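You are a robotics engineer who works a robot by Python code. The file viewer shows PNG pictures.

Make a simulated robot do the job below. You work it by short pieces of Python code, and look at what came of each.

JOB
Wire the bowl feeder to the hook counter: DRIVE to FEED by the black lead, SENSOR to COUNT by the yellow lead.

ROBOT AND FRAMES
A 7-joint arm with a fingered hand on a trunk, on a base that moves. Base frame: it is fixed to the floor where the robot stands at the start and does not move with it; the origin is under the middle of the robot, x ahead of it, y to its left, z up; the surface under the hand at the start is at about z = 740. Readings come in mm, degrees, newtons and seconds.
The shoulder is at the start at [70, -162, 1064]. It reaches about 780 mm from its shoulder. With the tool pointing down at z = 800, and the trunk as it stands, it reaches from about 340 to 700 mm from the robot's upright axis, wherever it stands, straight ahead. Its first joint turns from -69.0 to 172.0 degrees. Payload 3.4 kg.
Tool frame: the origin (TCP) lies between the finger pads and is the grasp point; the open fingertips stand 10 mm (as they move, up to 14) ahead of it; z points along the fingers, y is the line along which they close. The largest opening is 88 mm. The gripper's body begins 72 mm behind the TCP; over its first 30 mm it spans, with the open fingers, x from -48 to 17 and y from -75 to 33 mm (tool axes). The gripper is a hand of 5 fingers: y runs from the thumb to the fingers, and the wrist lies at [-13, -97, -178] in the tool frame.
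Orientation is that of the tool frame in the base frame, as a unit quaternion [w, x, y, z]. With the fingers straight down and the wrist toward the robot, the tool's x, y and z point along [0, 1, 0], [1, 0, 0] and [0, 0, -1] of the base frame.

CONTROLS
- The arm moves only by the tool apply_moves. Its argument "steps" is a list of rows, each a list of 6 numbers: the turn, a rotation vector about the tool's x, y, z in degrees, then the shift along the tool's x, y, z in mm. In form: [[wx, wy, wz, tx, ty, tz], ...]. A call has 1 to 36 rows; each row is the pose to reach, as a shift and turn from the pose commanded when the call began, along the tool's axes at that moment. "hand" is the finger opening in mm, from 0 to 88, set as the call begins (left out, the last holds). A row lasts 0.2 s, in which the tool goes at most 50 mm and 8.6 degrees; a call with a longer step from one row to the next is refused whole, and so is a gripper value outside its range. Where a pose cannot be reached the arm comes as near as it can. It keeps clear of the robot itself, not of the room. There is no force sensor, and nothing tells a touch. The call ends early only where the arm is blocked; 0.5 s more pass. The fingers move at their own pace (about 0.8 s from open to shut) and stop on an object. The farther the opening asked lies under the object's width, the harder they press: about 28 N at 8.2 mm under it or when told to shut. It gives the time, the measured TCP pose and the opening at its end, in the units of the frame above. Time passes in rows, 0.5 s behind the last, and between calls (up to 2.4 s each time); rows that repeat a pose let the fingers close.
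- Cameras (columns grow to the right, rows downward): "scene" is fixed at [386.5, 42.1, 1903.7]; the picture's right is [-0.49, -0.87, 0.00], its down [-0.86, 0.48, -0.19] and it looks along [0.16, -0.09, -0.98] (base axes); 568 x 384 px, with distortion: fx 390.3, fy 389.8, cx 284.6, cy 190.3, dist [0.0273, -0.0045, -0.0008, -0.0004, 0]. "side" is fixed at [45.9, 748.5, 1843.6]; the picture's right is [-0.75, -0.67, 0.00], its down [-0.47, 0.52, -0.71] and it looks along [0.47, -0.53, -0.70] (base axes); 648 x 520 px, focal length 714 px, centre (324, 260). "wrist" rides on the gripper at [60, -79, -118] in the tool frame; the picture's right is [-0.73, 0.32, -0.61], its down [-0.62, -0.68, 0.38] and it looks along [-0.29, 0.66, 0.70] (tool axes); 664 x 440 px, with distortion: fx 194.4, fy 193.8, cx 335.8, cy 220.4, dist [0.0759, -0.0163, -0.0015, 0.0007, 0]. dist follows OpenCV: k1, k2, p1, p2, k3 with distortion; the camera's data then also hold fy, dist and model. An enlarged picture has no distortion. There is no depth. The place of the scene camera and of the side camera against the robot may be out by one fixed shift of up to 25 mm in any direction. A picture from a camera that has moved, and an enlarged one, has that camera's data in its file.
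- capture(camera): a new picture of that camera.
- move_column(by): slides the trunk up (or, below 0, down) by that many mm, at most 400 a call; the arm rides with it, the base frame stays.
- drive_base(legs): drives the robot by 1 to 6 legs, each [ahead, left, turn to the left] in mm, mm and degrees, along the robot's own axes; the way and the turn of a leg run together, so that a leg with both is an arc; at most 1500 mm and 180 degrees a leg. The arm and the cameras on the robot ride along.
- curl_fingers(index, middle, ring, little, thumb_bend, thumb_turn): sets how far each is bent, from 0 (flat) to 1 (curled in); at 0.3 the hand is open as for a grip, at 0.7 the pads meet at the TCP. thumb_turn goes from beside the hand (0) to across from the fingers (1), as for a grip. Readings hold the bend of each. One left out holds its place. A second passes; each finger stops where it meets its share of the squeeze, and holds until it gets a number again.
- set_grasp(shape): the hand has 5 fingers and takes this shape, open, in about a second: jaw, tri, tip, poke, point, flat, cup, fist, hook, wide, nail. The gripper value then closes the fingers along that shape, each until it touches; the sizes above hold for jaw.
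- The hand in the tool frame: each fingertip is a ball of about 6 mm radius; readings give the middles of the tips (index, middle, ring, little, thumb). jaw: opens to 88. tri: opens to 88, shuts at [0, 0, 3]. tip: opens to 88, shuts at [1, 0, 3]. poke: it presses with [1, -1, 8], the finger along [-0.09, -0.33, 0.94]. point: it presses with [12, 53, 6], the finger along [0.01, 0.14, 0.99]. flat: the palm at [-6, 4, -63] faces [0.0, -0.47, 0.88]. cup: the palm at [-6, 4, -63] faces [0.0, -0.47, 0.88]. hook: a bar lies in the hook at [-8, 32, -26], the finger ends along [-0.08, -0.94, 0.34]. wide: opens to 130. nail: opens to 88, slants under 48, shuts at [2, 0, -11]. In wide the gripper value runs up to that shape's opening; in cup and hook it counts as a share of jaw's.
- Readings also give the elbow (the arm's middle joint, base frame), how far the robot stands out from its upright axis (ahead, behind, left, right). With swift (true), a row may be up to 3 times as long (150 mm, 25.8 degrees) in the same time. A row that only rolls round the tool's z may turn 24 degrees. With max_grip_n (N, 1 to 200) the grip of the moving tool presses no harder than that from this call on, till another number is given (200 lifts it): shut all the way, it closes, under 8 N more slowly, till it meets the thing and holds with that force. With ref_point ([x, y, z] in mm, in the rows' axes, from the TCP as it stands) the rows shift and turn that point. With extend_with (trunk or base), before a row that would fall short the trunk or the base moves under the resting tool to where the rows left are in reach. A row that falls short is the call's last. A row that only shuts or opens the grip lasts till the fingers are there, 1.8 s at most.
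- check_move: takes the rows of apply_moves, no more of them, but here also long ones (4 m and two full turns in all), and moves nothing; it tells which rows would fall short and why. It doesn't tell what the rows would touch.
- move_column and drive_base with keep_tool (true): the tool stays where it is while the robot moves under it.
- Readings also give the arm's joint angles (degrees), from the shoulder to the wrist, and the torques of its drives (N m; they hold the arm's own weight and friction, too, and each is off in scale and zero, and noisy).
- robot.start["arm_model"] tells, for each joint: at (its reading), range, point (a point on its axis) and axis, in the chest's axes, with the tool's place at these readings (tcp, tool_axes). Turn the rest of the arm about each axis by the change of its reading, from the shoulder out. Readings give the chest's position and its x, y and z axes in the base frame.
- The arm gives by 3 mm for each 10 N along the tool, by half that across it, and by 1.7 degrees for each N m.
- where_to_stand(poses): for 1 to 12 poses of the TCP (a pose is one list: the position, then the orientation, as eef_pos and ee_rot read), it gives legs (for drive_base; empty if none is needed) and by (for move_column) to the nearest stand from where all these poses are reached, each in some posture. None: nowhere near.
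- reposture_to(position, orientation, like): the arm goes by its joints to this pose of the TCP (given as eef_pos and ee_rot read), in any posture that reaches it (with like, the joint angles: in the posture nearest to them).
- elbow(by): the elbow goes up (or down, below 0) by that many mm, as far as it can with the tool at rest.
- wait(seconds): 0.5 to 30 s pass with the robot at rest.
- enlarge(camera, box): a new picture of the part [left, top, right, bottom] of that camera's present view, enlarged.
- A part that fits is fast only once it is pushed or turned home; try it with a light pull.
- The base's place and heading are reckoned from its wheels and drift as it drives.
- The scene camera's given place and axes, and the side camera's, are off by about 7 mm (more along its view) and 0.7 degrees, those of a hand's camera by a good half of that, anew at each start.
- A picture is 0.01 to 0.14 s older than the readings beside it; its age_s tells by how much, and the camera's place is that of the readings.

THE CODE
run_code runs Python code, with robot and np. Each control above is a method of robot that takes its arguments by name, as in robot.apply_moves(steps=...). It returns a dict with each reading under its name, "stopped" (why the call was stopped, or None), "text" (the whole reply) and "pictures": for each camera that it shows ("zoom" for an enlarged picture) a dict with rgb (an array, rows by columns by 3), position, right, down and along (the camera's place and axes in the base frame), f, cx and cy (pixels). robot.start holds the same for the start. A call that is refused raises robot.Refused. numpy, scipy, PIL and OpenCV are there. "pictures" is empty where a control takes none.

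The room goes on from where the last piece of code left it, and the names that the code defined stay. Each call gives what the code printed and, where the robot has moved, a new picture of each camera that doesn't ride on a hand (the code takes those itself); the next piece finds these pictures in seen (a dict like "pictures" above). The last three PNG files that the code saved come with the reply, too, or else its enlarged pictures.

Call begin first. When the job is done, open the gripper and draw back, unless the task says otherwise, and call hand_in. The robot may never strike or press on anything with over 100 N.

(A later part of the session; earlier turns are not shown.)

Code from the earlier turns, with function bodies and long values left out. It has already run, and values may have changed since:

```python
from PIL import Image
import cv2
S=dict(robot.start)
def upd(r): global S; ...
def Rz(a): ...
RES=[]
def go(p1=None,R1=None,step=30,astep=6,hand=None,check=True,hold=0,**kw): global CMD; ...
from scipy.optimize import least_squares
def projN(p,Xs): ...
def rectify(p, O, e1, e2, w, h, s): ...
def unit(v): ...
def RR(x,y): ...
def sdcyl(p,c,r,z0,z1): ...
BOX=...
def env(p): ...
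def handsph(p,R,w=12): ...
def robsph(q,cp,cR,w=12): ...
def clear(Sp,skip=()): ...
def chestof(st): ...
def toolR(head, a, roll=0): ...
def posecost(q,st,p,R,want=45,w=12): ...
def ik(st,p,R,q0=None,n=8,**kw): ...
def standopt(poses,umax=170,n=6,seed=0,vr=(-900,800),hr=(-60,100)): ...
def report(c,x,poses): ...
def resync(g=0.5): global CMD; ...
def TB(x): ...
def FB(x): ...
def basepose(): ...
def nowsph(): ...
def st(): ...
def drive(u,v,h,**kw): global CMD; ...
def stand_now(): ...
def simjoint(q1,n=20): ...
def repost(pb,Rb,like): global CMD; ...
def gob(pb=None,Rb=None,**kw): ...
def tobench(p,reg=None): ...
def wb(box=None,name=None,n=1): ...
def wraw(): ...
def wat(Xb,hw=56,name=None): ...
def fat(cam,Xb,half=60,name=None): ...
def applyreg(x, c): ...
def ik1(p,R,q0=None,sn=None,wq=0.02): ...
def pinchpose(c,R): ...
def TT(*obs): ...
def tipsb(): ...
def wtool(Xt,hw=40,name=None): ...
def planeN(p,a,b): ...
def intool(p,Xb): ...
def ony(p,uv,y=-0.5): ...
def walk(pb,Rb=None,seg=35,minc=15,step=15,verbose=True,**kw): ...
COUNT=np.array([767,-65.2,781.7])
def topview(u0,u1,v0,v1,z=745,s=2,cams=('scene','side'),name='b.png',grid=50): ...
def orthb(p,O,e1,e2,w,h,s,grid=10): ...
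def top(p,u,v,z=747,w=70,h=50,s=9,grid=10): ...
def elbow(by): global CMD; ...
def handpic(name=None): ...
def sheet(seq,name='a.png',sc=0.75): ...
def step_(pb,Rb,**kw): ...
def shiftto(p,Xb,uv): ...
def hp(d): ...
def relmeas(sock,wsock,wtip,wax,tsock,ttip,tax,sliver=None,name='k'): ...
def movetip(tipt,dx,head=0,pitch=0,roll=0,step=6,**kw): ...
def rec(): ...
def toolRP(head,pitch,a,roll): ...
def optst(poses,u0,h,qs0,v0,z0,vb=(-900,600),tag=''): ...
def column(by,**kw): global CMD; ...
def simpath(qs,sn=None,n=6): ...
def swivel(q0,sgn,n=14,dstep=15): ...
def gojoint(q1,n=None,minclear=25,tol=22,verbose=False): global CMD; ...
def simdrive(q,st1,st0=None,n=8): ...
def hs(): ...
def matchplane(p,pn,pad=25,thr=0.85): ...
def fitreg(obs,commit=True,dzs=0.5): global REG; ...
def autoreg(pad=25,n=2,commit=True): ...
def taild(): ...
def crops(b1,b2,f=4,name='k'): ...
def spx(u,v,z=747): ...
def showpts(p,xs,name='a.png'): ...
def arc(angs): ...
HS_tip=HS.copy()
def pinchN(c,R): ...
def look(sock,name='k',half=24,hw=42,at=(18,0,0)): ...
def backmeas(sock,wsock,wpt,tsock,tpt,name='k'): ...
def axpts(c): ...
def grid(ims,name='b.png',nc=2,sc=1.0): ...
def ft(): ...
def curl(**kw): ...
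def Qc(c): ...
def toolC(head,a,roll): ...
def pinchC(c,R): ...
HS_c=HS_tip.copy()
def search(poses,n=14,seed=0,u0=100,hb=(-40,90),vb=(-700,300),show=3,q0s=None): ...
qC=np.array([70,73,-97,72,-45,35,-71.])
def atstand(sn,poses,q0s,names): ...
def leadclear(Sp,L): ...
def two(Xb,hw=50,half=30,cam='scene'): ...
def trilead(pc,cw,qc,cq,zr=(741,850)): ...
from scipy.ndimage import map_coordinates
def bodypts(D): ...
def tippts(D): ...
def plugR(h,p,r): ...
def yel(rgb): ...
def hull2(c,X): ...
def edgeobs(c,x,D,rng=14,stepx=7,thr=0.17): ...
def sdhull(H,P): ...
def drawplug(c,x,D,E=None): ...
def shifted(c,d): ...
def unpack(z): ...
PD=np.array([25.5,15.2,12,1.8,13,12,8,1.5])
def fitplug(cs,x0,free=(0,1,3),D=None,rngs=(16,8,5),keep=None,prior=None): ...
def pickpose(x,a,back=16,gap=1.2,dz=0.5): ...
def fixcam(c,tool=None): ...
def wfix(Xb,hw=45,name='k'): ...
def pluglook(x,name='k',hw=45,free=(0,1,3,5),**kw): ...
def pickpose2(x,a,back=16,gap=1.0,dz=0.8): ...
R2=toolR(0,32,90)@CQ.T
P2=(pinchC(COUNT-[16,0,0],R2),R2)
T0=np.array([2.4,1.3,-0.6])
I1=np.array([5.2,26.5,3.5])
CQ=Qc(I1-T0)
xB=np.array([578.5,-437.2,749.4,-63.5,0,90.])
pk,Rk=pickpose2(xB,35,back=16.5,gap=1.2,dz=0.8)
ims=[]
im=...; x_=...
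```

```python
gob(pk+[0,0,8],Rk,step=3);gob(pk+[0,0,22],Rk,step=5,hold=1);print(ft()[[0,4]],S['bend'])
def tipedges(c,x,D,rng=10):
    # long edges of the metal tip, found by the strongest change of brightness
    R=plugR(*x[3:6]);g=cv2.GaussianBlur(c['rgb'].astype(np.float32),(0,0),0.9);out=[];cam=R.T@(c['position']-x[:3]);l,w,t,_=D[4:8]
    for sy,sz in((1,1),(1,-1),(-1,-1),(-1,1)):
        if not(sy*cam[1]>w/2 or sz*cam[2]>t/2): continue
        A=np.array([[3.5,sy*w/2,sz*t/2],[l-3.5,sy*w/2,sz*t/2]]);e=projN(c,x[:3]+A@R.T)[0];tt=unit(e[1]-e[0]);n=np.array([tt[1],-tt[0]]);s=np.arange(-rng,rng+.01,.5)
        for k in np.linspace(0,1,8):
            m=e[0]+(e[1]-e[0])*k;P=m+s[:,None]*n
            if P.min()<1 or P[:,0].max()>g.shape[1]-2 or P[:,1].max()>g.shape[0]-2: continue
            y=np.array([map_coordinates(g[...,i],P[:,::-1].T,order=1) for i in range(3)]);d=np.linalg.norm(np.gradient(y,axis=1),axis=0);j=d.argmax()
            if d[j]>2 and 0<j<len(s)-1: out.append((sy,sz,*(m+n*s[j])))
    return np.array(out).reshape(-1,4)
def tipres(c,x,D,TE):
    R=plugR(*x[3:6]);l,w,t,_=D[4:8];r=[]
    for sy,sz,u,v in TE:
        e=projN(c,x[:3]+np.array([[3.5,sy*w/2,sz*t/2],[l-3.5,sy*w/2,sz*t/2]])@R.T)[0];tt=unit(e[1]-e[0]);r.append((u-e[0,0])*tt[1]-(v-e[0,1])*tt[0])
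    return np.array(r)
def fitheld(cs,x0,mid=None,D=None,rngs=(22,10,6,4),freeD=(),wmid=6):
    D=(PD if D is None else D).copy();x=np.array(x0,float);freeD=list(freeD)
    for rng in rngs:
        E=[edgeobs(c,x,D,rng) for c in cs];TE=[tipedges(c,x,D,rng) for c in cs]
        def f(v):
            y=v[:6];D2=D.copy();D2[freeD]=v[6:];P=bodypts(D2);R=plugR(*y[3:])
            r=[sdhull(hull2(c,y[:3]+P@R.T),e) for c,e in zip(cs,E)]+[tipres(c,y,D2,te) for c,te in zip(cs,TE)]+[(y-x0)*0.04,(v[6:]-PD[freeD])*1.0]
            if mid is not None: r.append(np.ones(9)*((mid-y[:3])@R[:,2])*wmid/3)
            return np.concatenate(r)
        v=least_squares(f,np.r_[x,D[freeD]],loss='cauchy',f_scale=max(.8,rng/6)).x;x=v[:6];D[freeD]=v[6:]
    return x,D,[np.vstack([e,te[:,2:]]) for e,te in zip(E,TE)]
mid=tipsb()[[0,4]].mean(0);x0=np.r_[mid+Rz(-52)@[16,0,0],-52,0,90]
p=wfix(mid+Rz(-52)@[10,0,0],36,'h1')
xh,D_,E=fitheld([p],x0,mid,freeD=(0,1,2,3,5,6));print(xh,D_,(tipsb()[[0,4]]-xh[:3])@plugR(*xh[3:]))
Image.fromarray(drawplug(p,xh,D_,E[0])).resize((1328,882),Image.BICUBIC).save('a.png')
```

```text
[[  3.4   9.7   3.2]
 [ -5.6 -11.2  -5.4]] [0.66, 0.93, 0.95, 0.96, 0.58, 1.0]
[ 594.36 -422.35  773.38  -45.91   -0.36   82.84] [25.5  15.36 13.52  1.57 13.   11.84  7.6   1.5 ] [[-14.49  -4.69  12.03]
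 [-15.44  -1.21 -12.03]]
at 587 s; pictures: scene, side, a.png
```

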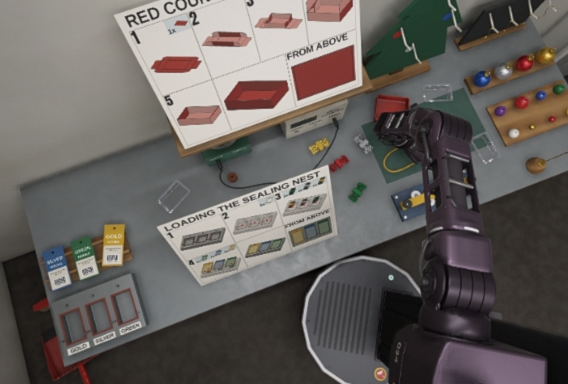

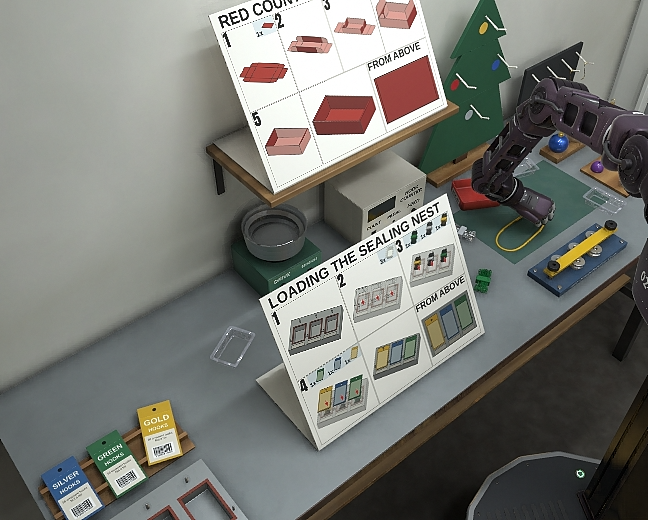

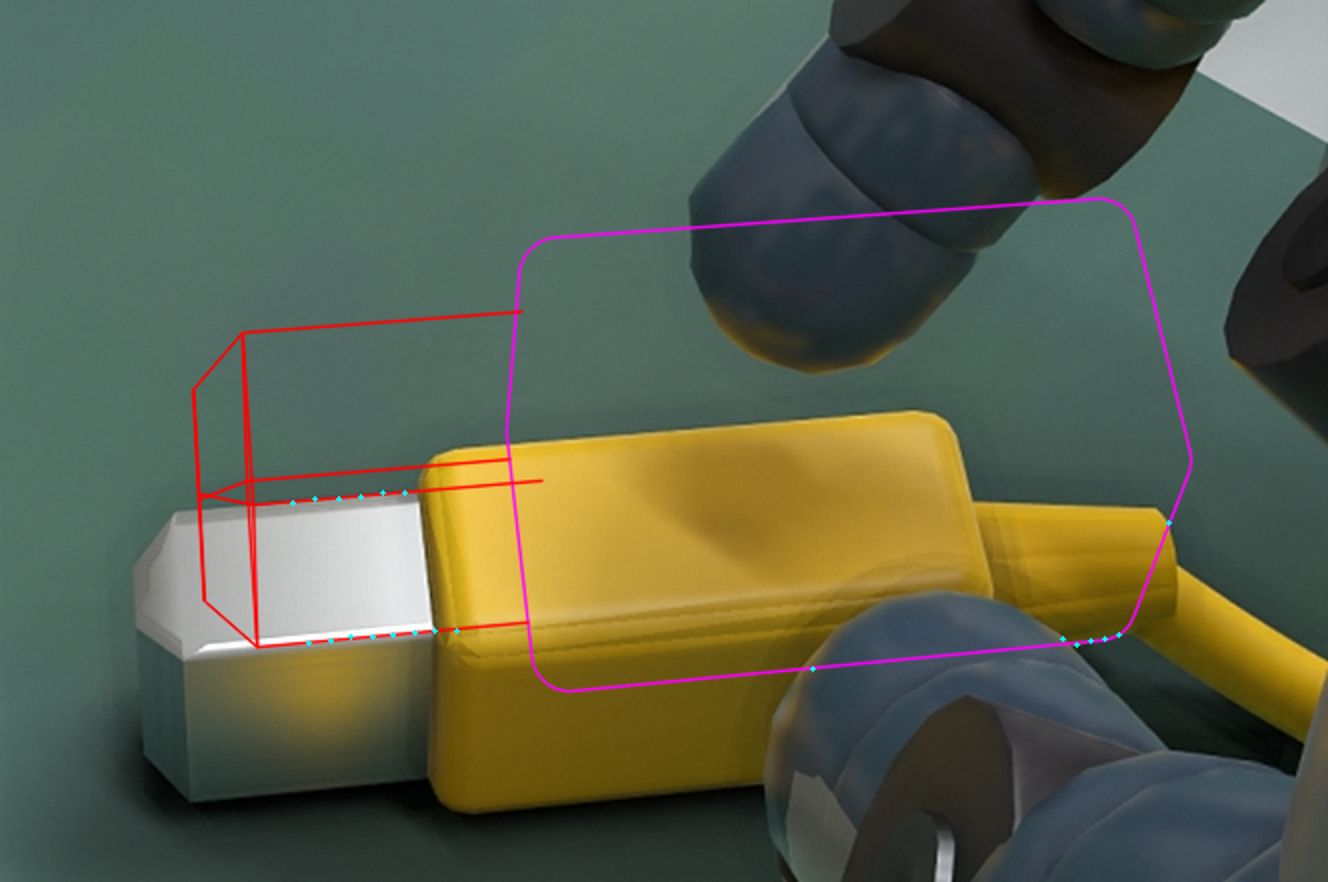

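```python
gob(pk+[0,0,55],Rk,step=10)
r=upd(robot.set_grasp(shape='tip'));HS=HS_tip;go(hand=50,hold=2,check=False);print(ft()[[0,4]])
cG=np.array([711,-120,749.])
for hd,a,roll in((97,20,0),(97,30,0),(97,25,-8)):
    R=toolR(hd,a,roll)
    for c in(cG+[0,0,60],cG,cG+[5,-68,0]):
        p=pinchpose(c,R);print(hd,a,roll,ik1(p,R,np.array([0,90,-70,90,-50,-30,-150.]))[1])
        print('          ',ik1(p,R,np.array([0,90,-70,90,-130,20,-80.]))[1])
```

```text
[[ -0.6  29.8   3.3]
 [  0.6 -31.1   2.4]]
97 20 0 q [ -57   98  -16   91  -42  -26 -163] err 0.9 elbow [ 554. -257. 1223.] wrist [ 625. -206.  975.] arm [(49.2, 'sign', 2), (54.7, 'shelf', 8)] hand [(49.8, 'gold', 0), (59.7, 'red', 17)]
           q [  95   97 -147   91 -164   15  -59] err 10.7 elbow [ 522. -315. 1200.] wrist [ 638. -198.  995.] arm [(46.2, 'shelf', 5), (46.2, 'sign', 2)] hand [(58.7, 'gold', 0), (69.3, 'red', 17)]
97 20 0 q [  55   79 -131   78  -47  -27 -158] err 0.0 elbow [ 552. -245. 1164.] wrist [ 625. -205.  914.] arm [(65.1, 'counter', 0), (66.0, 'shelf', 10)] hand [(-10.9, 'gold', 0), (1.1, 'table', 0)]
           q [ -34   60    2   78 -150   15 -101] err 0.0 elbow [ 465. -331. 1081.] wrist [ 625. -205.  914.] arm [(65.1, 'counter', 0), (70.6, 'red', 0)] hand [(-10.9, 'gold', 0), (1.1, 'table', 0)]
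97 20 0 q [  -1   82  -73   72  -72  -23 -142] err 0.0 elbow [ 530. -289. 1157.] wrist [ 629. -273.  914.] arm [(63.7, 'counter', 0), (70.3, 'tray', 0)] hand [(1.1, 'table', 17), (14.2, 'silver', 15)]
           q [  -3   82  -70   72  -72  -23 -142] err 0.0 elbow [ 529. -290. 1156.] wrist [ 629. -273.  914.] arm [(63.7, 'counter', 0), (70.3, 'tray', 0)] hand [(1.1, 'table', 0), (14.2, 'silver', 15)]
97 30 0 q [   1   90  -69   86  -67  -25 -142] err 0.0 elbow [ 537. -289. 1199.] wrist [ 628. -233.  959.] arm [(64.2, 'shelf', 8), (68.6, 'sign', 2)] hand [(49.0, 'gold', 17), (59.0, 'red', 17)]
           q [   1   90  -69   86  -67  -25 -142] err 0.0 elbow [ 537. -289. 1199.] wrist [ 628. -233.  959.] arm [(64.2, 'shelf', 8), (68.7, 'sign', 2)] hand [(49.0, 'gold', 0), (59.1, 'red', 17)]
97 30 0 q [   3   78  -71   72  -76  -24 -136] err 0.0 elbow [ 529. -280. 1138.] wrist [ 628. -233.  899.] arm [(60.0, 'red', 0), (61.6, 'silver', 0)] hand [(-11.0, 'gold', 17), (1.0, 'table', 17)]
           q [  -3   78  -64   72  -77  -22 -137] err 0.0 elbow [ 526. -285. 1135.] wrist [ 628. -233.  899.] arm [(60.0, 'red', 0), (61.6, 'silver', 0)] hand [(-11.0, 'gold', 0), (1.0, 'table', 0)]
97 30 0 q [   1   79  -80   63  -92  -33 -114] err 0.0 elbow [ 526. -287. 1138.] wrist [ 633. -301.  899.] arm [(51.1, 'tray', 0), (59.1, 'silver', 0)] hand [(1.0, 'table', 17), (8.7, 'silver', 15)]
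           q [ -15   78  -58   63  -98  -29 -114] err 0.0 elbow [ 517. -299. 1135.] wrist [ 633. -301.  899.] arm [(51.1, 'tray', 0), (59.1, 'silver', 0)] hand [(1.0, 'table', 0), (8.7, 'silver', 15)]
97 25 -8 q [  63   89 -133   90  -51  -34 -164] err 0.3 elbow [ 538. -287. 1197.] wrist [ 606. -223.  952.] arm [(54.7, 'sign', 2), (78.6, 'shelf', 8)] hand [(47.3, 'gold', 17), (57.8, 'red', 17)]
           q [ 102  105 -147   94 -164   14  -67] err 28.1 elbow [ 496. -346. 1189.] wrist [ 628. -216. 1002.] arm [(47.5, 'sign', 2), (49.9, 'shelf', 5)] hand [(76.4, 'gold', 0), (83.1, 'red', 17)]
97 25 -8 q [  17   79  -89   77  -56  -35 -158] err 0.0 elbow [ 535. -270. 1141.] wrist [ 605. -222.  892.] arm [(56.7, 'red', 0), (61.0, 'silver', 0)] hand [(-12.5, 'gold', 17), (-0.5, 'table', 17)]
           q [  17   79  -89   77  -56  -35 -158] err 0.0 elbow [ 535. -270. 1141.] wrist [ 605. -222.  892.] arm [(56.7, 'red', 0), (60.9, 'silver', 0)] hand [(-12.5, 'gold', 17), (-0.5, 'table', 17)]
97 25 -8 q [  -4   79  -75   70  -72  -37 -140] err 0.0 elbow [ 524. -291. 1140.] wrist [ 610. -290.  892.] arm [(56.5, 'silver', 0), (56.5, 'tray', 0)] hand [(-0.5, 'table', 17), (9.9, 'silver', 15)]
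           q [ -11   79  -65   70  -74  -35 -141] err 0.0 elbow [ 520. -297. 1139.] wrist [ 610. -290.  892.] arm [(56.5, 'silver', 0), (56.5, 'tray', 0)] hand [(-0.5, 'table', 17), (9.9, 'silver', 15)]
at 590 s; pictures: scene, side
```

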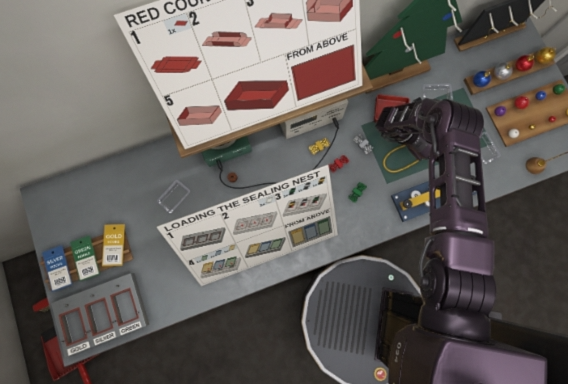

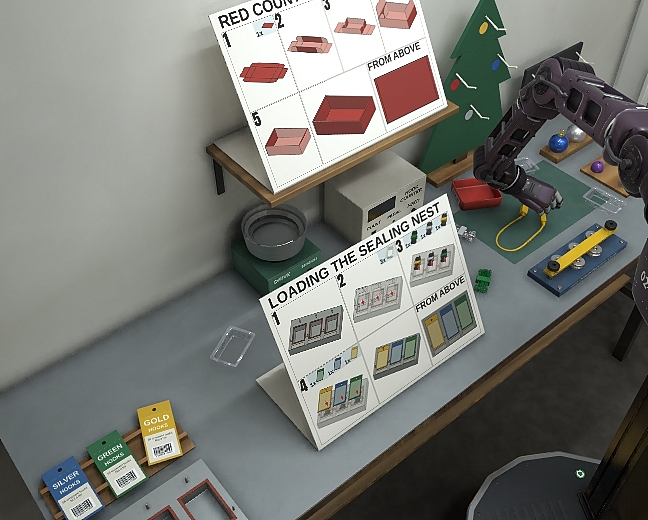

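```python
walk([590,-380,850],toolR(-40,20,25),minc=30,seg=40,step=20)
r=upd(robot.set_grasp(shape='poke'));print(ft(),S['bend'])
HS_poke=HS_tip.copy();HS_poke[0,:3]=ft()[0];HS_poke[1,:3]=[2,8,-10];HS_poke[2,:3]=[5,20,-28];HS_poke[17,:3]=ft()[4];HS_poke[18,:3]=(ft()[4]+[0,-29,-50])/2;HS=HS_poke
RP=toolR(15,15,30);FT=np.array([1,0.5,2.5])
def pokepose(c,R=None): return np.array(c,float)-(RP if R is None else R)@FT
for c in([684,-106,830],[684,-106,749.5],[724,-126,749.5]):
    print(ik1(pokepose(c),RP,np.array([0,90,-70,85,-30,0,-100.]))[1])
```

```text
tcp [ 590.2 -379.7  849.9] res [ 0.2  0.2 -0.1  0.2  0.   0.3] w 49.1 J [  11  110  -99  110 -132   23   59] elbow [ 518. -311. 1301.] cz 1225.9 | arm [(140.7, 'shelf', 5), (149.6, 'straightener', 0)] hand [(78.7, 'straightener', 11), (88.3, 'table', 0)]
[[  1.3   6.2   3.9]
 [ -7.1  -3.8 -35. ]
 [-21.4  -5.9 -41.9]
 [-32.   -6.8 -45.2]
 [  9.3   1.8 -31.3]] [0.66, 0.89, 0.91, 0.91, 1.0, 0.92]
q [ -57  119  -19  100   58  -16 -160] err 0.9 elbow [ 571. -167. 1279.] wrist [ 627. -124. 1026.] arm [(20.2, 'sign', 5), (26.7, 'shelf', 4)] hand [(66.7, 'gold', 0), (70.2, 'red', 0)]
q [  77   75 -143   87   55  -28 -172] err 1.4 elbow [ 564. -217. 1183.] wrist [ 622. -124.  944.] arm [(29.4, 'sign', 5), (57.7, 'counter', 2)] hand [(-2.8, 'table', 0), (0.5, 'gold', 0)]
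q [  17   78  -67   75 -112   38  -26] err 0.3 elbow [ 541. -260. 1145.] wrist [ 666. -142.  946.] arm [(30.6, 'counter', 2), (45.9, 'shelf', 9)] hand [(-10.9, 'gold', 0), (-1.7, 'table', 0)]
at 596 s; pictures: scene, side
```

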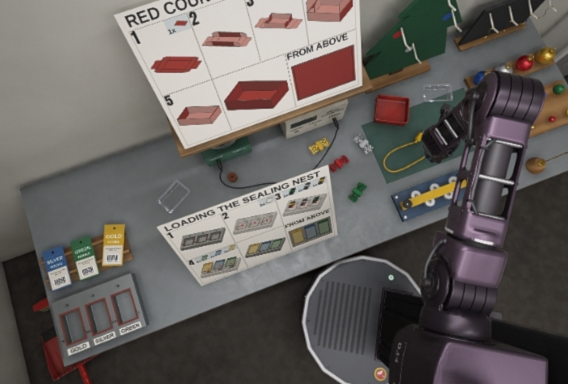

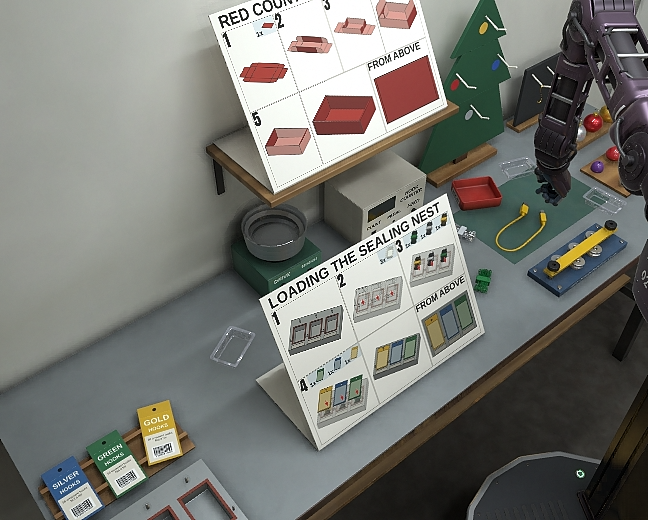

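```python
FT=np.array([1.2,6.2,3.7]);HS_poke[1,:3]=[2,14,-9];HS_poke[2,:3]=[5,23,-28];HS_poke[5,1]=27
RP=toolR(22,18,35)
for c in([684,-106,815],[684,-106,749.5],[724,-126,749.5]):
    print(ik1(pokepose(c),RP,np.array([0,90,-70,85,-100,20,-20.]))[1], clear(handsph(pokepose(c),RP))[:4])
walk(pokepose([660,-230,850]),RP,minc=30,seg=35,step=20)
walk(pokepose([690,-100,835]),RP,minc=22,seg=30,step=15)
p=wb(None,'w',2);Image.fromarray(p['rgb']).save('a.png')
```

```text
q [   9   92  -60   98 -120   34  -13] err 0.3 elbow [ 541. -285. 1217.] wrist [ 625. -144. 1012.] arm [(33.2, 'sign', 5), (38.1, 'shelf', 4)] hand [(55.7, 'gold', 0), (60.1, 'red', 0)] [(38.0, 'shelf', 29), (47.8, 'sign', 26), (55.9, 'gold', 0), (58.3, 'sign2', 29)]
q [  10   81  -63   87 -124   31  -14] err 0.0 elbow [ 538. -273. 1158.] wrist [ 624. -143.  947.] arm [(44.4, 'sign', 5), (61.7, 'counter', 2)] hand [(-0.7, 'gold', 1), (1.9, 'table', 0)] [(-0.7, 'gold', 1), (1.9, 'table', 0), (2.7, 'red', 8), (57.7, 'foot', 0)]
q [  13   80  -64   75 -108   28  -34] err 0.2 elbow [ 539. -269. 1152.] wrist [ 664. -163.  947.] arm [(37.0, 'counter', 2), (46.4, 'shelf', 8)] hand [(-10.0, 'gold', 0), (2.0, 'table', 0)] [(-10.1, 'gold', 0), (1.9, 'table', 0), (21.0, 'red', 11), (25.0, 'counter', 4)]
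tcp [ 643.5 -258.6  853.4] res [ 0.1 -0.4 -1.5  0.1 -0.2 -0.3] w 0.1 J [  13  110  -90  108 -149   15   28] elbow [ 520. -310. 1300.] cz 1226.4 | arm [(44.2, 'shelf', 2), (74.1, 'sign2', 2)] hand [(89.0, 'silver', 0), (92.7, 'tray', 1)]
Traceback (most recent call last):
  File "code176", line 5, in <module>
    walk(pokepose([660,-230,850]),RP,minc=30,seg=35,step=20)
    ~~~~^^^^^^^^^^^^^^^^^^^^^^^^^^^^^^^^^^^^^^^^^^^^^^^^^^^^
  File "code36", line 12, in walk
    if c[0]<minc: st();raise RuntimeError('next step too near %s'%(c,))
                       ^^^^^^^^^^^^^^^^^^^^^^^^^^^^^^^^^^^^^^^^^^^^^^^^
RuntimeError: next step too near (25.5, 'shelf', 2)
at 601 s; pictures: scene, side
```

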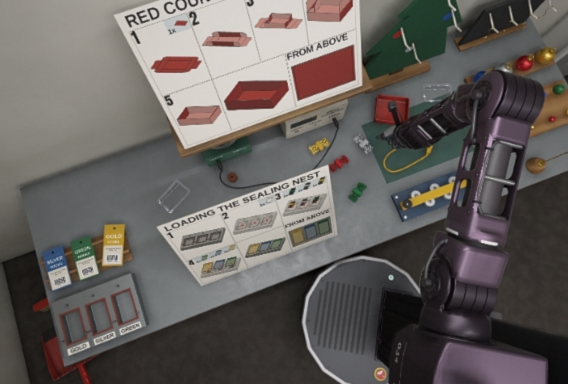

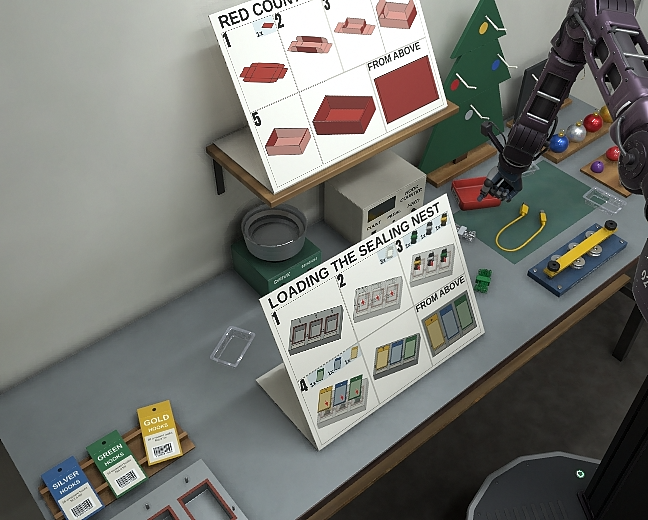

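```python
walk(pokepose([645,-240,822]),RP,minc=28,seg=25,step=15)
walk(pokepose([665,-160,822]),RP,minc=22,seg=30,step=15)
walk(pokepose([688,-100,820]),RP,minc=20,seg=25,step=12)
p=wb(None,'w',2);Image.fromarray(p['rgb']).save('a.png')
```

```text
tcp [ 642.3 -237.8  829.7] res [ 0.6 -0.1  1.6 -0.1  0.2 -0.2] w 0.1 J [  22  105  -97  104 -152   12   17] elbow [ 523. -318. 1272.] cz 1225.7 | arm [(56.7, 'shelf', 2), (82.6, 'sign2', 4)] hand [(63.4, 'silver', 0), (75.4, 'table', 0)]
tcp [ 663.3 -157.7  828.1] res [ 1.7 -0.1 -0.   0.  -0.3 -0.3] w 0.1 J [  12  100  -74  104 -131   24    0] elbow [ 538. -298. 1253.] cz 1225.7 | arm [(41.7, 'shelf', 4), (61.6, 'sign2', 4)] hand [(62.9, 'red', 0), (68.1, 'gold', 0)]
tcp [683.9 -98.6 825.4] res [-0.9 -0.6 -0.7 -0.2  0.2 -0.1] w 0.1 J [  15   93  -64  100 -120   36  -13] elbow [ 546. -287. 1217.] cz 1225.7 | arm [(28.8, 'sign', 5), (31.2, 'shelf', 4)] hand [(61.7, 'gold', 0), (62.1, 'counter', 4)]
at 609 s; pictures: scene, side, a.png
```

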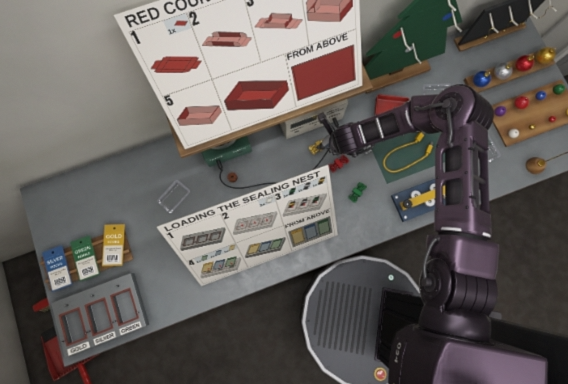

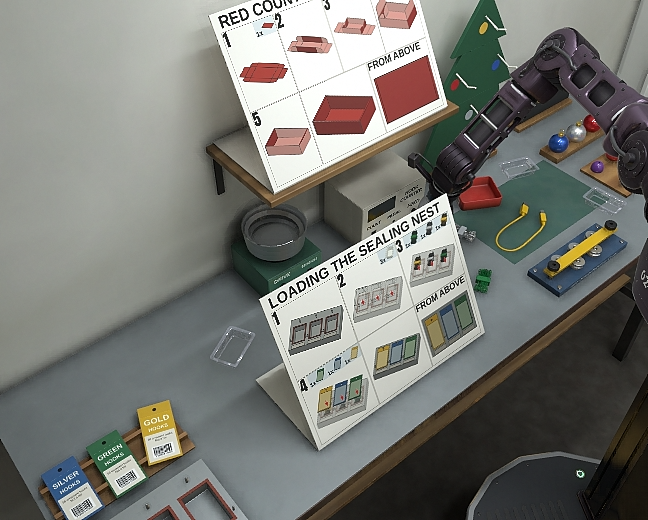

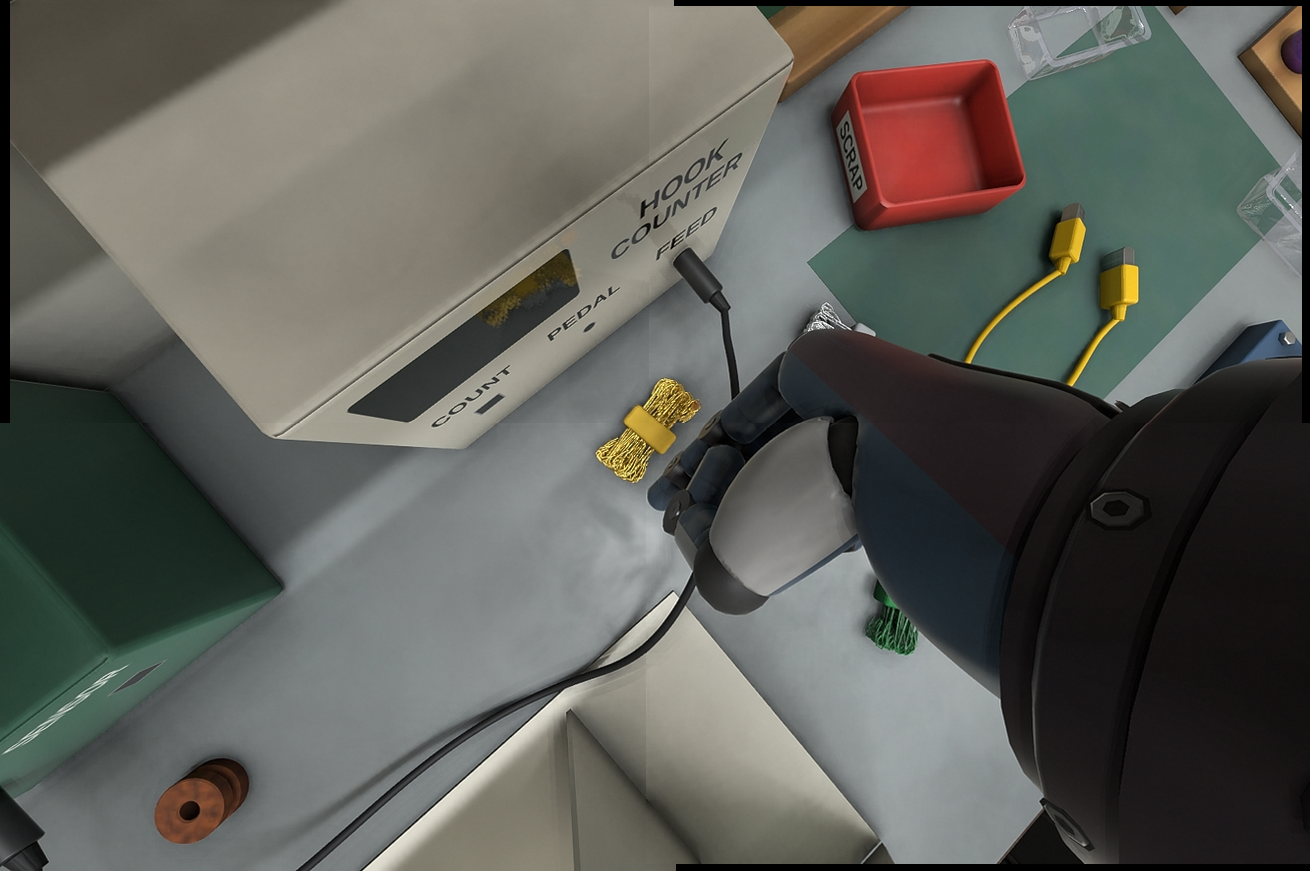

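```python
o=autoreg(pad=15,n=2,commit=True)
p=wfix([715,-120,748],50,'g1')
def wtop(p,u0,u1,v0,v1,z,s=6):
    im,H=rectify(p,np.array([u1,v1,z],float),np.array([0,-1.,0]),np.array([-1.,0,0]),v1-v0,u1-u0,s);im=np.ascontiguousarray(im)
    for u in range(int(np.ceil(u0/20)*20),int(u1),20):
        for v in range(int(np.ceil(v0/20)*20),int(v1),20): cv2.circle(im,(int((v1-v)*s),int((u1-u)*s)),2,(255,0,255),-1)
    for u in range(int(np.ceil(u0/20)*20),int(u1),20): cv2.putText(im,str(u),(2,int((u1-u)*s)+4),0,.4,(255,0,255),1)
    for v in range(int(np.ceil(v0/20)*20),int(v1),20): cv2.putText(im,str(v),(int((v1-v)*s)-14,12),0,.4,(255,0,255),1)
    return im
a=wtop(p,670,775,-180,-70,750)
walk(pokepose([686,-102,785]),RP,minc=20,seg=20,step=8)
p2=wfix([715,-120,748],56,'g2');b=wtop(p2,670,775,-180,-70,750)
Image.fromarray(np.hstack([a,b])).save('a.png');Image.fromarray(wb(None,'w',2)['rgb']).save('b.png')
```

```text
s1 0 s2 0 ctr 30 fdr 10 reg [-1.16 -0.64 -0.34 -0.16] n 40 median/max res mm 0.06 1.14
tcp [ 683.1 -101.5  790.1] res [ 0.2 -1.8 -1.   0.1 -0.   0.2] w 0.1 J [  13   87  -65   94 -123   34  -13] elbow [ 545. -282. 1187.] cz 1225.7 | arm [(34.3, 'sign', 5), (56.4, 'shelf', 7)] hand [(25.4, 'gold', 0), (36.5, 'red', 0)]
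at 611 s; pictures: scene, side, a.png, b.png
```

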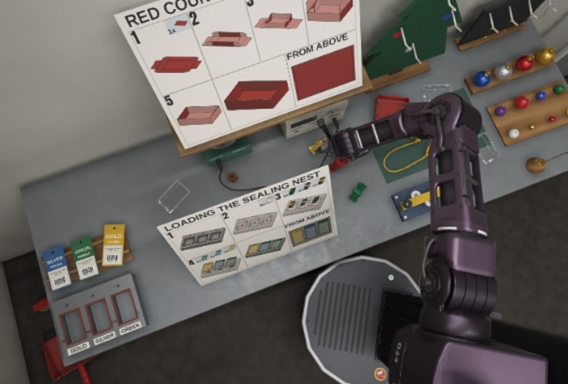

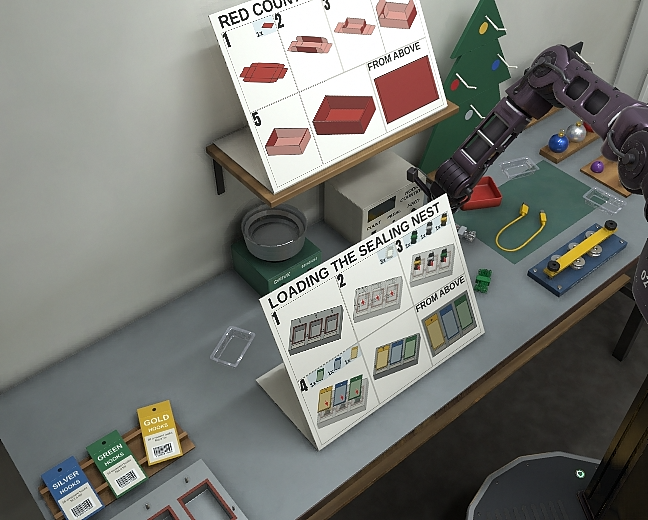

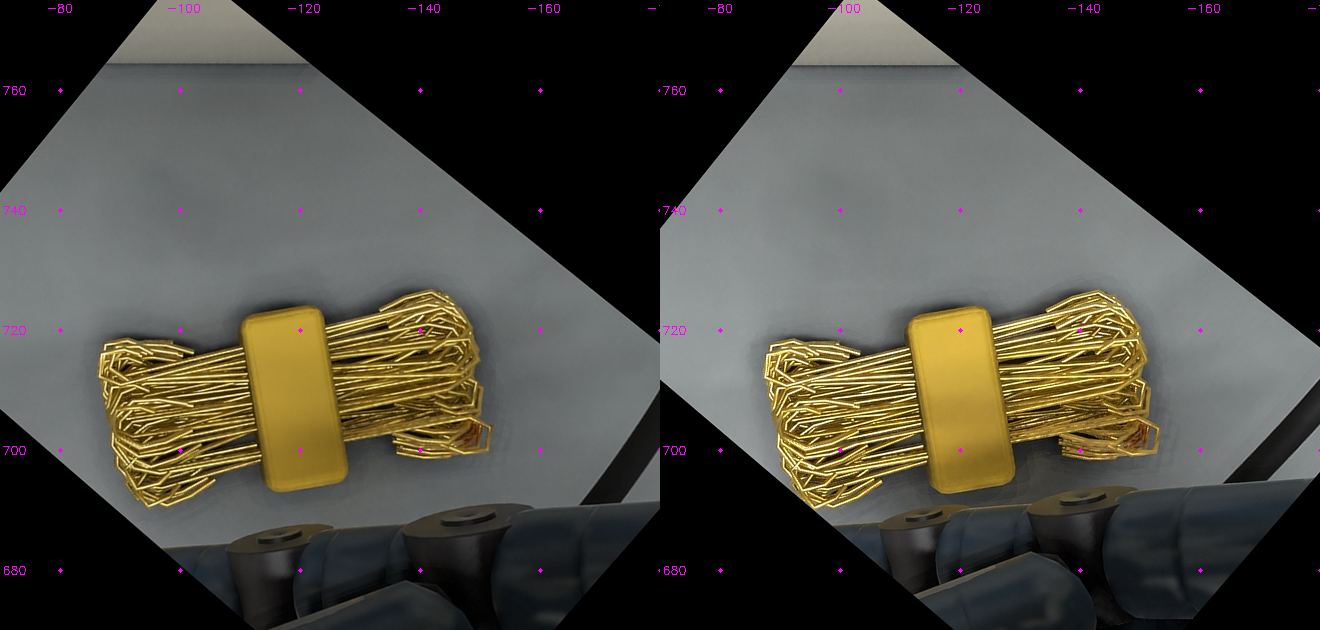

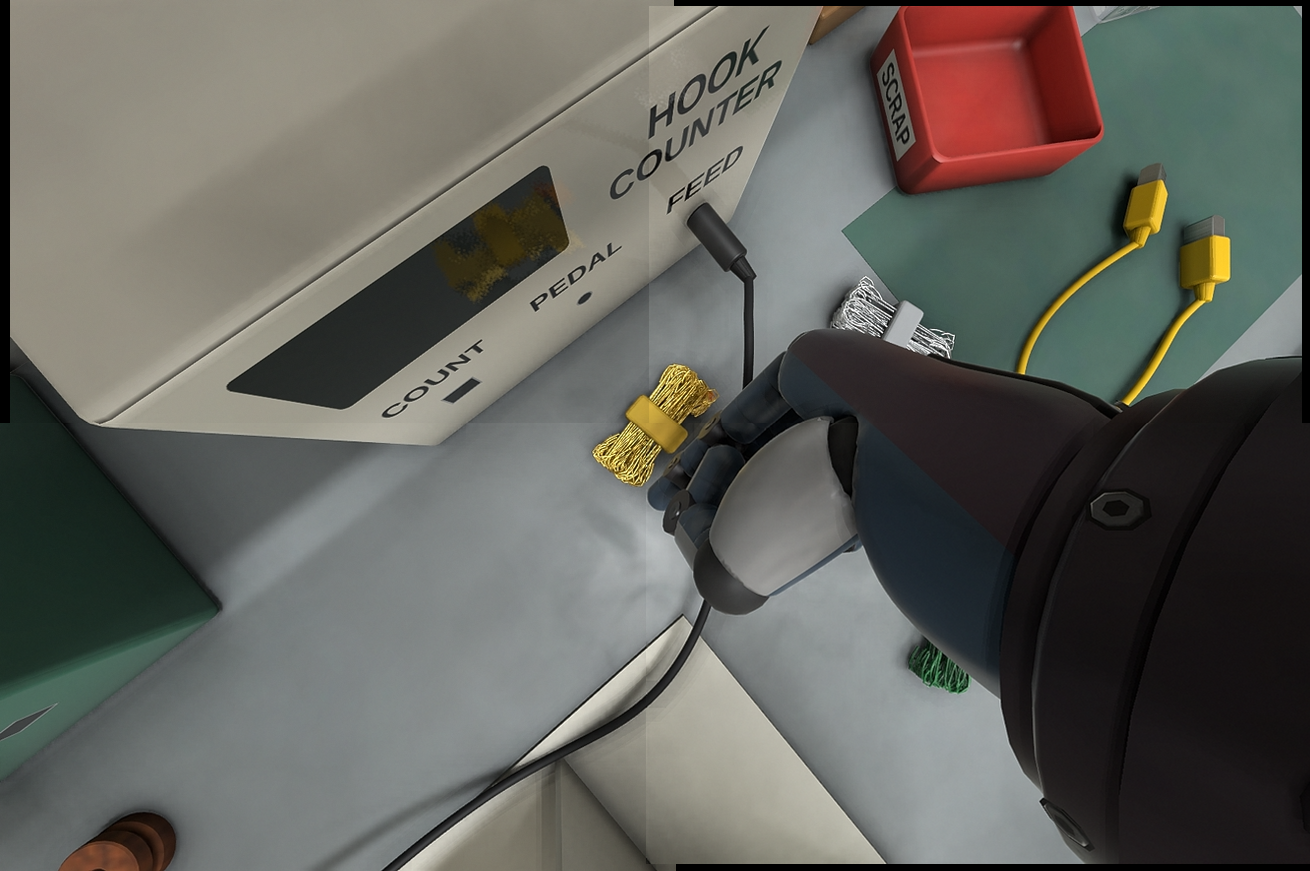

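```python
def touch(p_,R,zs,thr=1.8,pose=None):
    out=[]
    for z in zs:
        gob((pose or pokepose)([p_[0],p_[1],z],R),R,step=3,hold=1);r=RES[-1][2];out.append((z,round(r,1),round(S['joint torques'][1],1)))
        if r>thr and len(out)>1 and out[-2][1]>0.4: break
    print(out);return out
for c in([705,-97],[708,-118]):
    gob(pokepose([*c,770]),RP,step=6)
    touch(c,RP,np.arange(762,749,-1.5))
    gob(pokepose([*c,770]),RP,step=6)
p2=wfix([715,-120,748],56,'g2');Image.fromarray(np.hstack([wtop(p2,670,775,-180,-70,750),cv2.resize(wb(None,'w',2)['rgb'],(948,630))])).save('a.png')
```

```text
[(np.float64(762.0), np.float64(0.8), 13.6), (np.float64(760.5), np.float64(1.2), 13.1), (np.float64(759.0), np.float64(1.5), 13.7), (np.float64(757.5), np.float64(-0.0), 13.1), (np.float64(756.0), np.float64(0.4), 12.9), (np.float64(754.5), np.float64(0.3), 12.8), (np.float64(753.0), np.float64(1.1), 12.2), (np.float64(751.5), np.float64(2.3), 11.7)]
[(np.float64(762.0), np.float64(-0.6), 13.9), (np.float64(760.5), np.float64(-0.2), 13.8), (np.float64(759.0), np.float64(-0.5), 13.9), (np.float64(757.5), np.float64(-0.5), 14.3), (np.float64(756.0), np.float64(0.5), 13.5), (np.float64(754.5), np.float64(-1.1), 13.6), (np.float64(753.0), np.float64(0.2), 13.6), (np.float64(751.5), np.float64(1.9), 13.5), (np.float64(750.0), np.float64(3.2), 11.5)]
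at 629 s; pictures: scene, side, a.png
```

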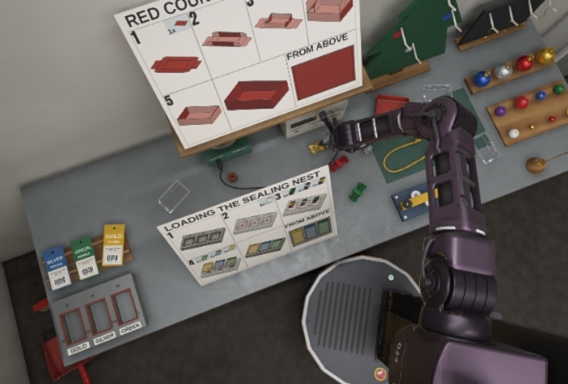

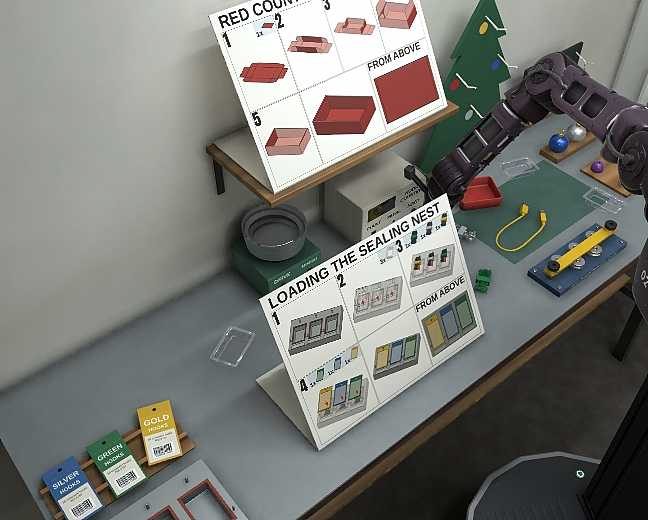

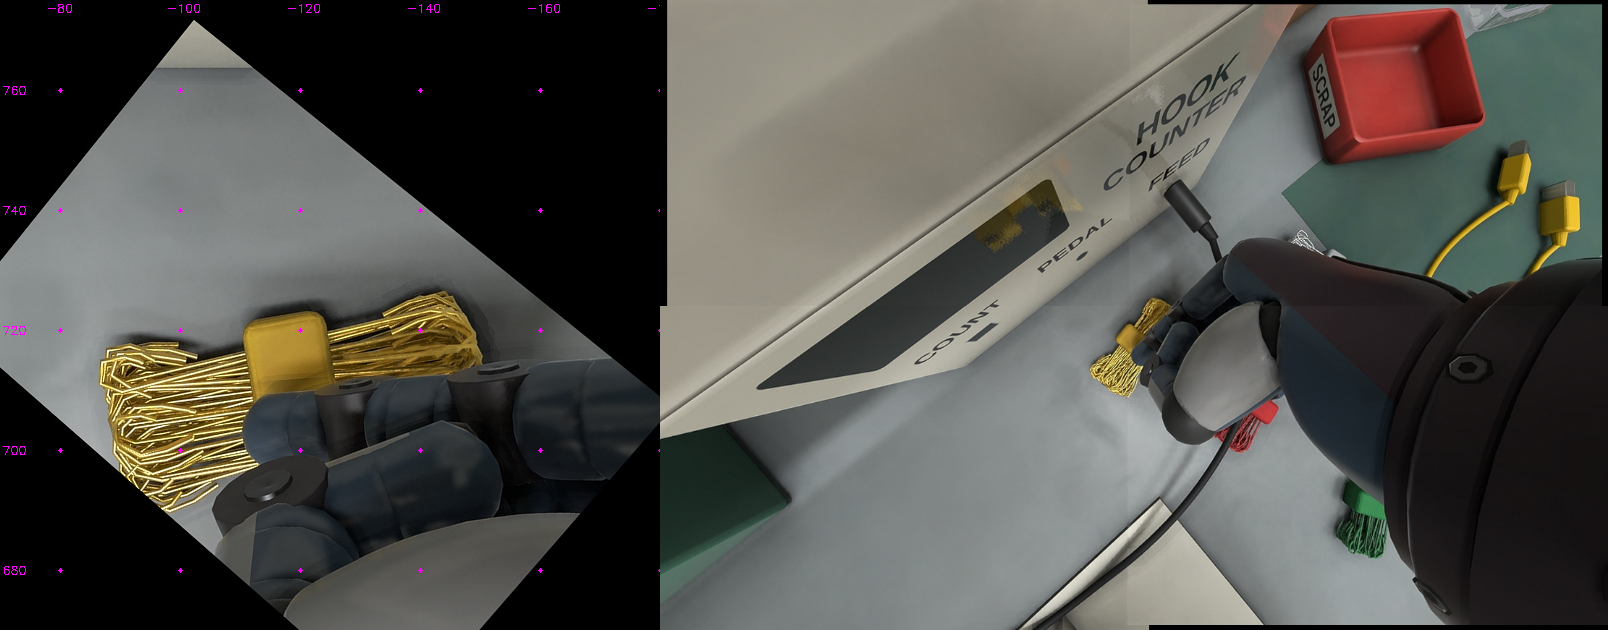

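```python
BOX['gold']=([692,-152,741],[727,-87,747.5]);BOX['red']=([622,-188,741],[665,-122,748]);BOX['silver']=([638,-270,741],[710,-223,748]);BOX['green']=([508,-207,741],[563,-139,748])
walk(pokepose([700,-105,815]),RP,minc=20,seg=25,step=12)
RC=toolR(0,35,88)
Rm=toolR(10,27,62);walk(pinchpose([722,-80,825],Rm),Rm,minc=20,seg=25,step=12)
r=upd(robot.set_grasp(shape='tip'));HS=HS_tip;go(hand=11,hold=3,check=False);print(ft())
walk(pinchpose([733,-55,815],RC),RC,minc=15,seg=25,step=12)
Image.fromarray(wb(None,'w',2)['rgb']).save('a.png')
```

```text
tcp [ 697.7 -103.6  821.1] res [ 0.9 -0.9 -0.  -0.1  0.1  0.1] w 0.1 J [  14   91  -63   95 -116   35  -18] elbow [ 543. -286. 1211.] cz 1226.5 | arm [(34.0, 'shelf', 4), (38.6, 'sign', 5)] hand [(50.2, 'counter', 4), (62.6, 'gold', 0)]
tcp [720.5 -82.8 825.2] res [-0.2 -0.2 -0.2 -0.1  0.2  0.1] w 0.1 J [  10   90  -68   89 -114    3    3] elbow [ 541. -288. 1203.] cz 1226.5 | arm [(42.6, 'shelf', 7), (57.5, 'sign2', 7)] hand [(38.8, 'counter', 0), (57.5, 'gold', 5)]
[[  0.3  10.7   4.1]
 [ -6.5  -2.7 -40.5]
 [-21.3  -6.  -45.2]
 [-29.4  -7.5 -51.7]
 [  0.7 -12.4   3.1]]
NOT MOVED: would fall short: row 1, 2 (row 1: the arm can't take that pose from this posture; short by 4.0 mm and 4.0 degrees; another posture of the arm reaches the last pose; with extend_with the robot looks for a place from which the rows are in reach)
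fingertips at the last pose, as now bent (base frame): [[711.0, -167.0, 811.0], [683.0, -195.0, 835.0], [667.0, -192.0, 837.0], [657.0, -192.0, 839.0], [710.0, -160.0, 833.0]]
Traceback (most recent call last):
  File "code180", line 6, in <module>
    walk(pinchpose([733,-55,815],RC),RC,minc=15,seg=25,step=12)
    ~~~~^^^^^^^^^^^^^^^^^^^^^^^^^^^^^^^^^^^^^^^^^^^^^^^^^^^^^^^
  File "code36", line 13, in walk
    gob(p,R,step=step,**kw);resync(.3)
    ~~~^^^^^^^^^^^^^^^^^^^^
  File "code25", line 6, in gob
    r=go(None if pb is None else FB(pb),None if Rb is None else REG[0].T@Rb,**kw);return r
  File "code9", line 14, in go
    print('NOT MOVED:',c['text']); raise RuntimeError('not in reach')
                                   ^^^^^^^^^^^^^^^^^^^^^^^^^^^^^^^^^^
RuntimeError: not in reach
at 638 s; pictures: scene, side
```

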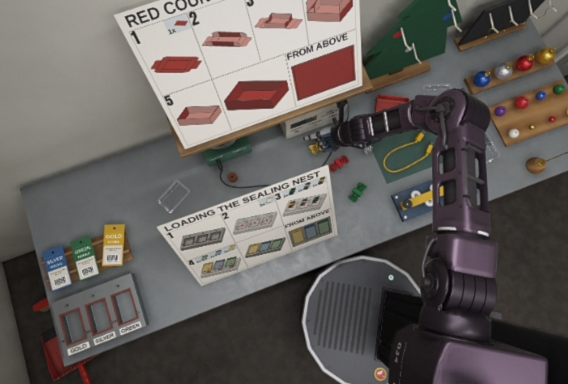

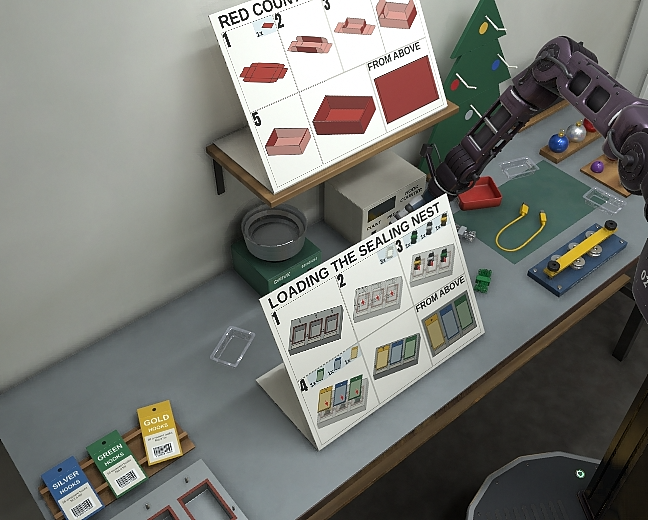

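```python
st()
pt=pinchpose([733,-55,818],RC)
for q0 in ([10,85,-65,80,-30,15,-80],[10,85,-65,80,-150,-15,40]):
    q1,t=ik1(pt,RC,np.array(q0,float));print(t);simpath([q1],n=10)
    print('  ',ik1(pinchpose(COUNT-[16,0,0],RC),RC,q1)[1])
```

```text
tcp [720.6 -82.8 825.3] res [-0.  -0.1 -0.1 -0.   0.1  0.1] w 9.6 J [  10   90  -68   89 -114    3    3] elbow [ 541. -288. 1203.] cz 1226.5 | arm [(42.5, 'shelf', 7), (57.4, 'sign2', 7)] hand [(39.8, 'counter', 0), (60.0, 'gold', 5)]
q [-32  62  -2  81 -30   3 -86] err 0.0 elbow [ 472. -328. 1089.] wrist [ 619. -192.  919.] arm [(49.8, 'counter', 2), (89.6, 'red', 0)] hand [(38.9, 'gold', 2), (45.3, 'table', 2)]
[-32  62  -2  81 -30   2 -85] (27.9, 'counter', 17) [731. -57. 817.]
   q [-22  55  -5  66 -33  12 -91] err 0.6 elbow [ 462. -305. 1050.] wrist [ 635. -202.  883.] arm [(19.7, 'counter', 2), (53.3, 'red', 0)] hand [(2.8, 'gold', 4), (9.0, 'table', 2)]
q [  2  80 -63  81 -85 -23  -7] err 0.0 elbow [ 531. -282. 1149.] wrist [ 619. -192.  919.] arm [(49.8, 'counter', 2), (82.1, 'shelf', 9)] hand [(38.9, 'gold', 2), (45.3, 'table', 2)]
[  1  80 -63  81 -84 -23  -7] (27.9, 'counter', 17) [731. -57. 817.]
   q [   8   73  -69   66 -102  -25   10] err 0.6 elbow [ 525. -267. 1112.] wrist [ 635. -202.  883.] arm [(19.7, 'counter', 2), (53.3, 'red', 0)] hand [(2.8, 'gold', 4), (9.0, 'table', 2)]
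at 638 s; pictures: none, as the robot has not moved
```

```python
gojoint(q1,minclear=20,verbose=True)
walk(pinchpose([735,-60,798],RC),RC,minc=15,seg=25,step=8)
o=touch([736,-65],RC,np.arange(790,777,-1.5),pose=pinchpose);st()
Image.fromarray(wb(None,'w',2)['rgb']).save('a.png');topview(600,790,-260,230,z=745,s=2.4,cams=('scene',))
```

```text
None [  6  85 -65  85 -99 -10  -2] dev [ 0  0  0  1  4  0 -3]
None [  2  80 -63  81 -85 -23  -7] dev [ 1  1 -2  1  1 -1 -1]
tcp [733.  -57.  816.3] res  w 9.6 J [  3  81 -65  82 -84 -24  -8] elbow [ 535. -283. 1151.] cz 1226.5 | arm [(49.7, 'counter', 2), (80.2, 'shelf', 9)] hand [(27.9, 'counter', 17), (39.8, 'gold', 4)]
tcp [732.5 -60.4 797.9] res [-0.2  1.6  0.5 -0.2 -0.   0.2] w 9.6 J [  3  78 -65  78 -87 -24  -6] elbow [ 531. -280. 1134.] cz 1226.5 | arm [(41.7, 'counter', 2), (71.9, 'red', 0)] hand [(21.1, 'gold', 2), (27.6, 'table', 2)]
[(np.float64(790.0), np.float64(-1.1), 14.0), (np.float64(788.5), np.float64(1.5), 13.8), (np.float64(787.0), np.float64(0.8), 13.6), (np.float64(785.5), np.float64(2.7), 13.4)]
tcp [733.2 -66.1 787.6] res [-0.6  0.9  2.7 -0.3  0.1  0.3] w 9.7 J [  3  76 -66  74 -92 -25  -1] elbow [ 529. -277. 1124.] cz 1225.7 | arm [(35.0, 'counter', 2), (60.0, 'red', 0)] hand [(8.9, 'gold', 2), (15.4, 'table', 2)]
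at 644 s; pictures: scene, side, a.png, b.png
```

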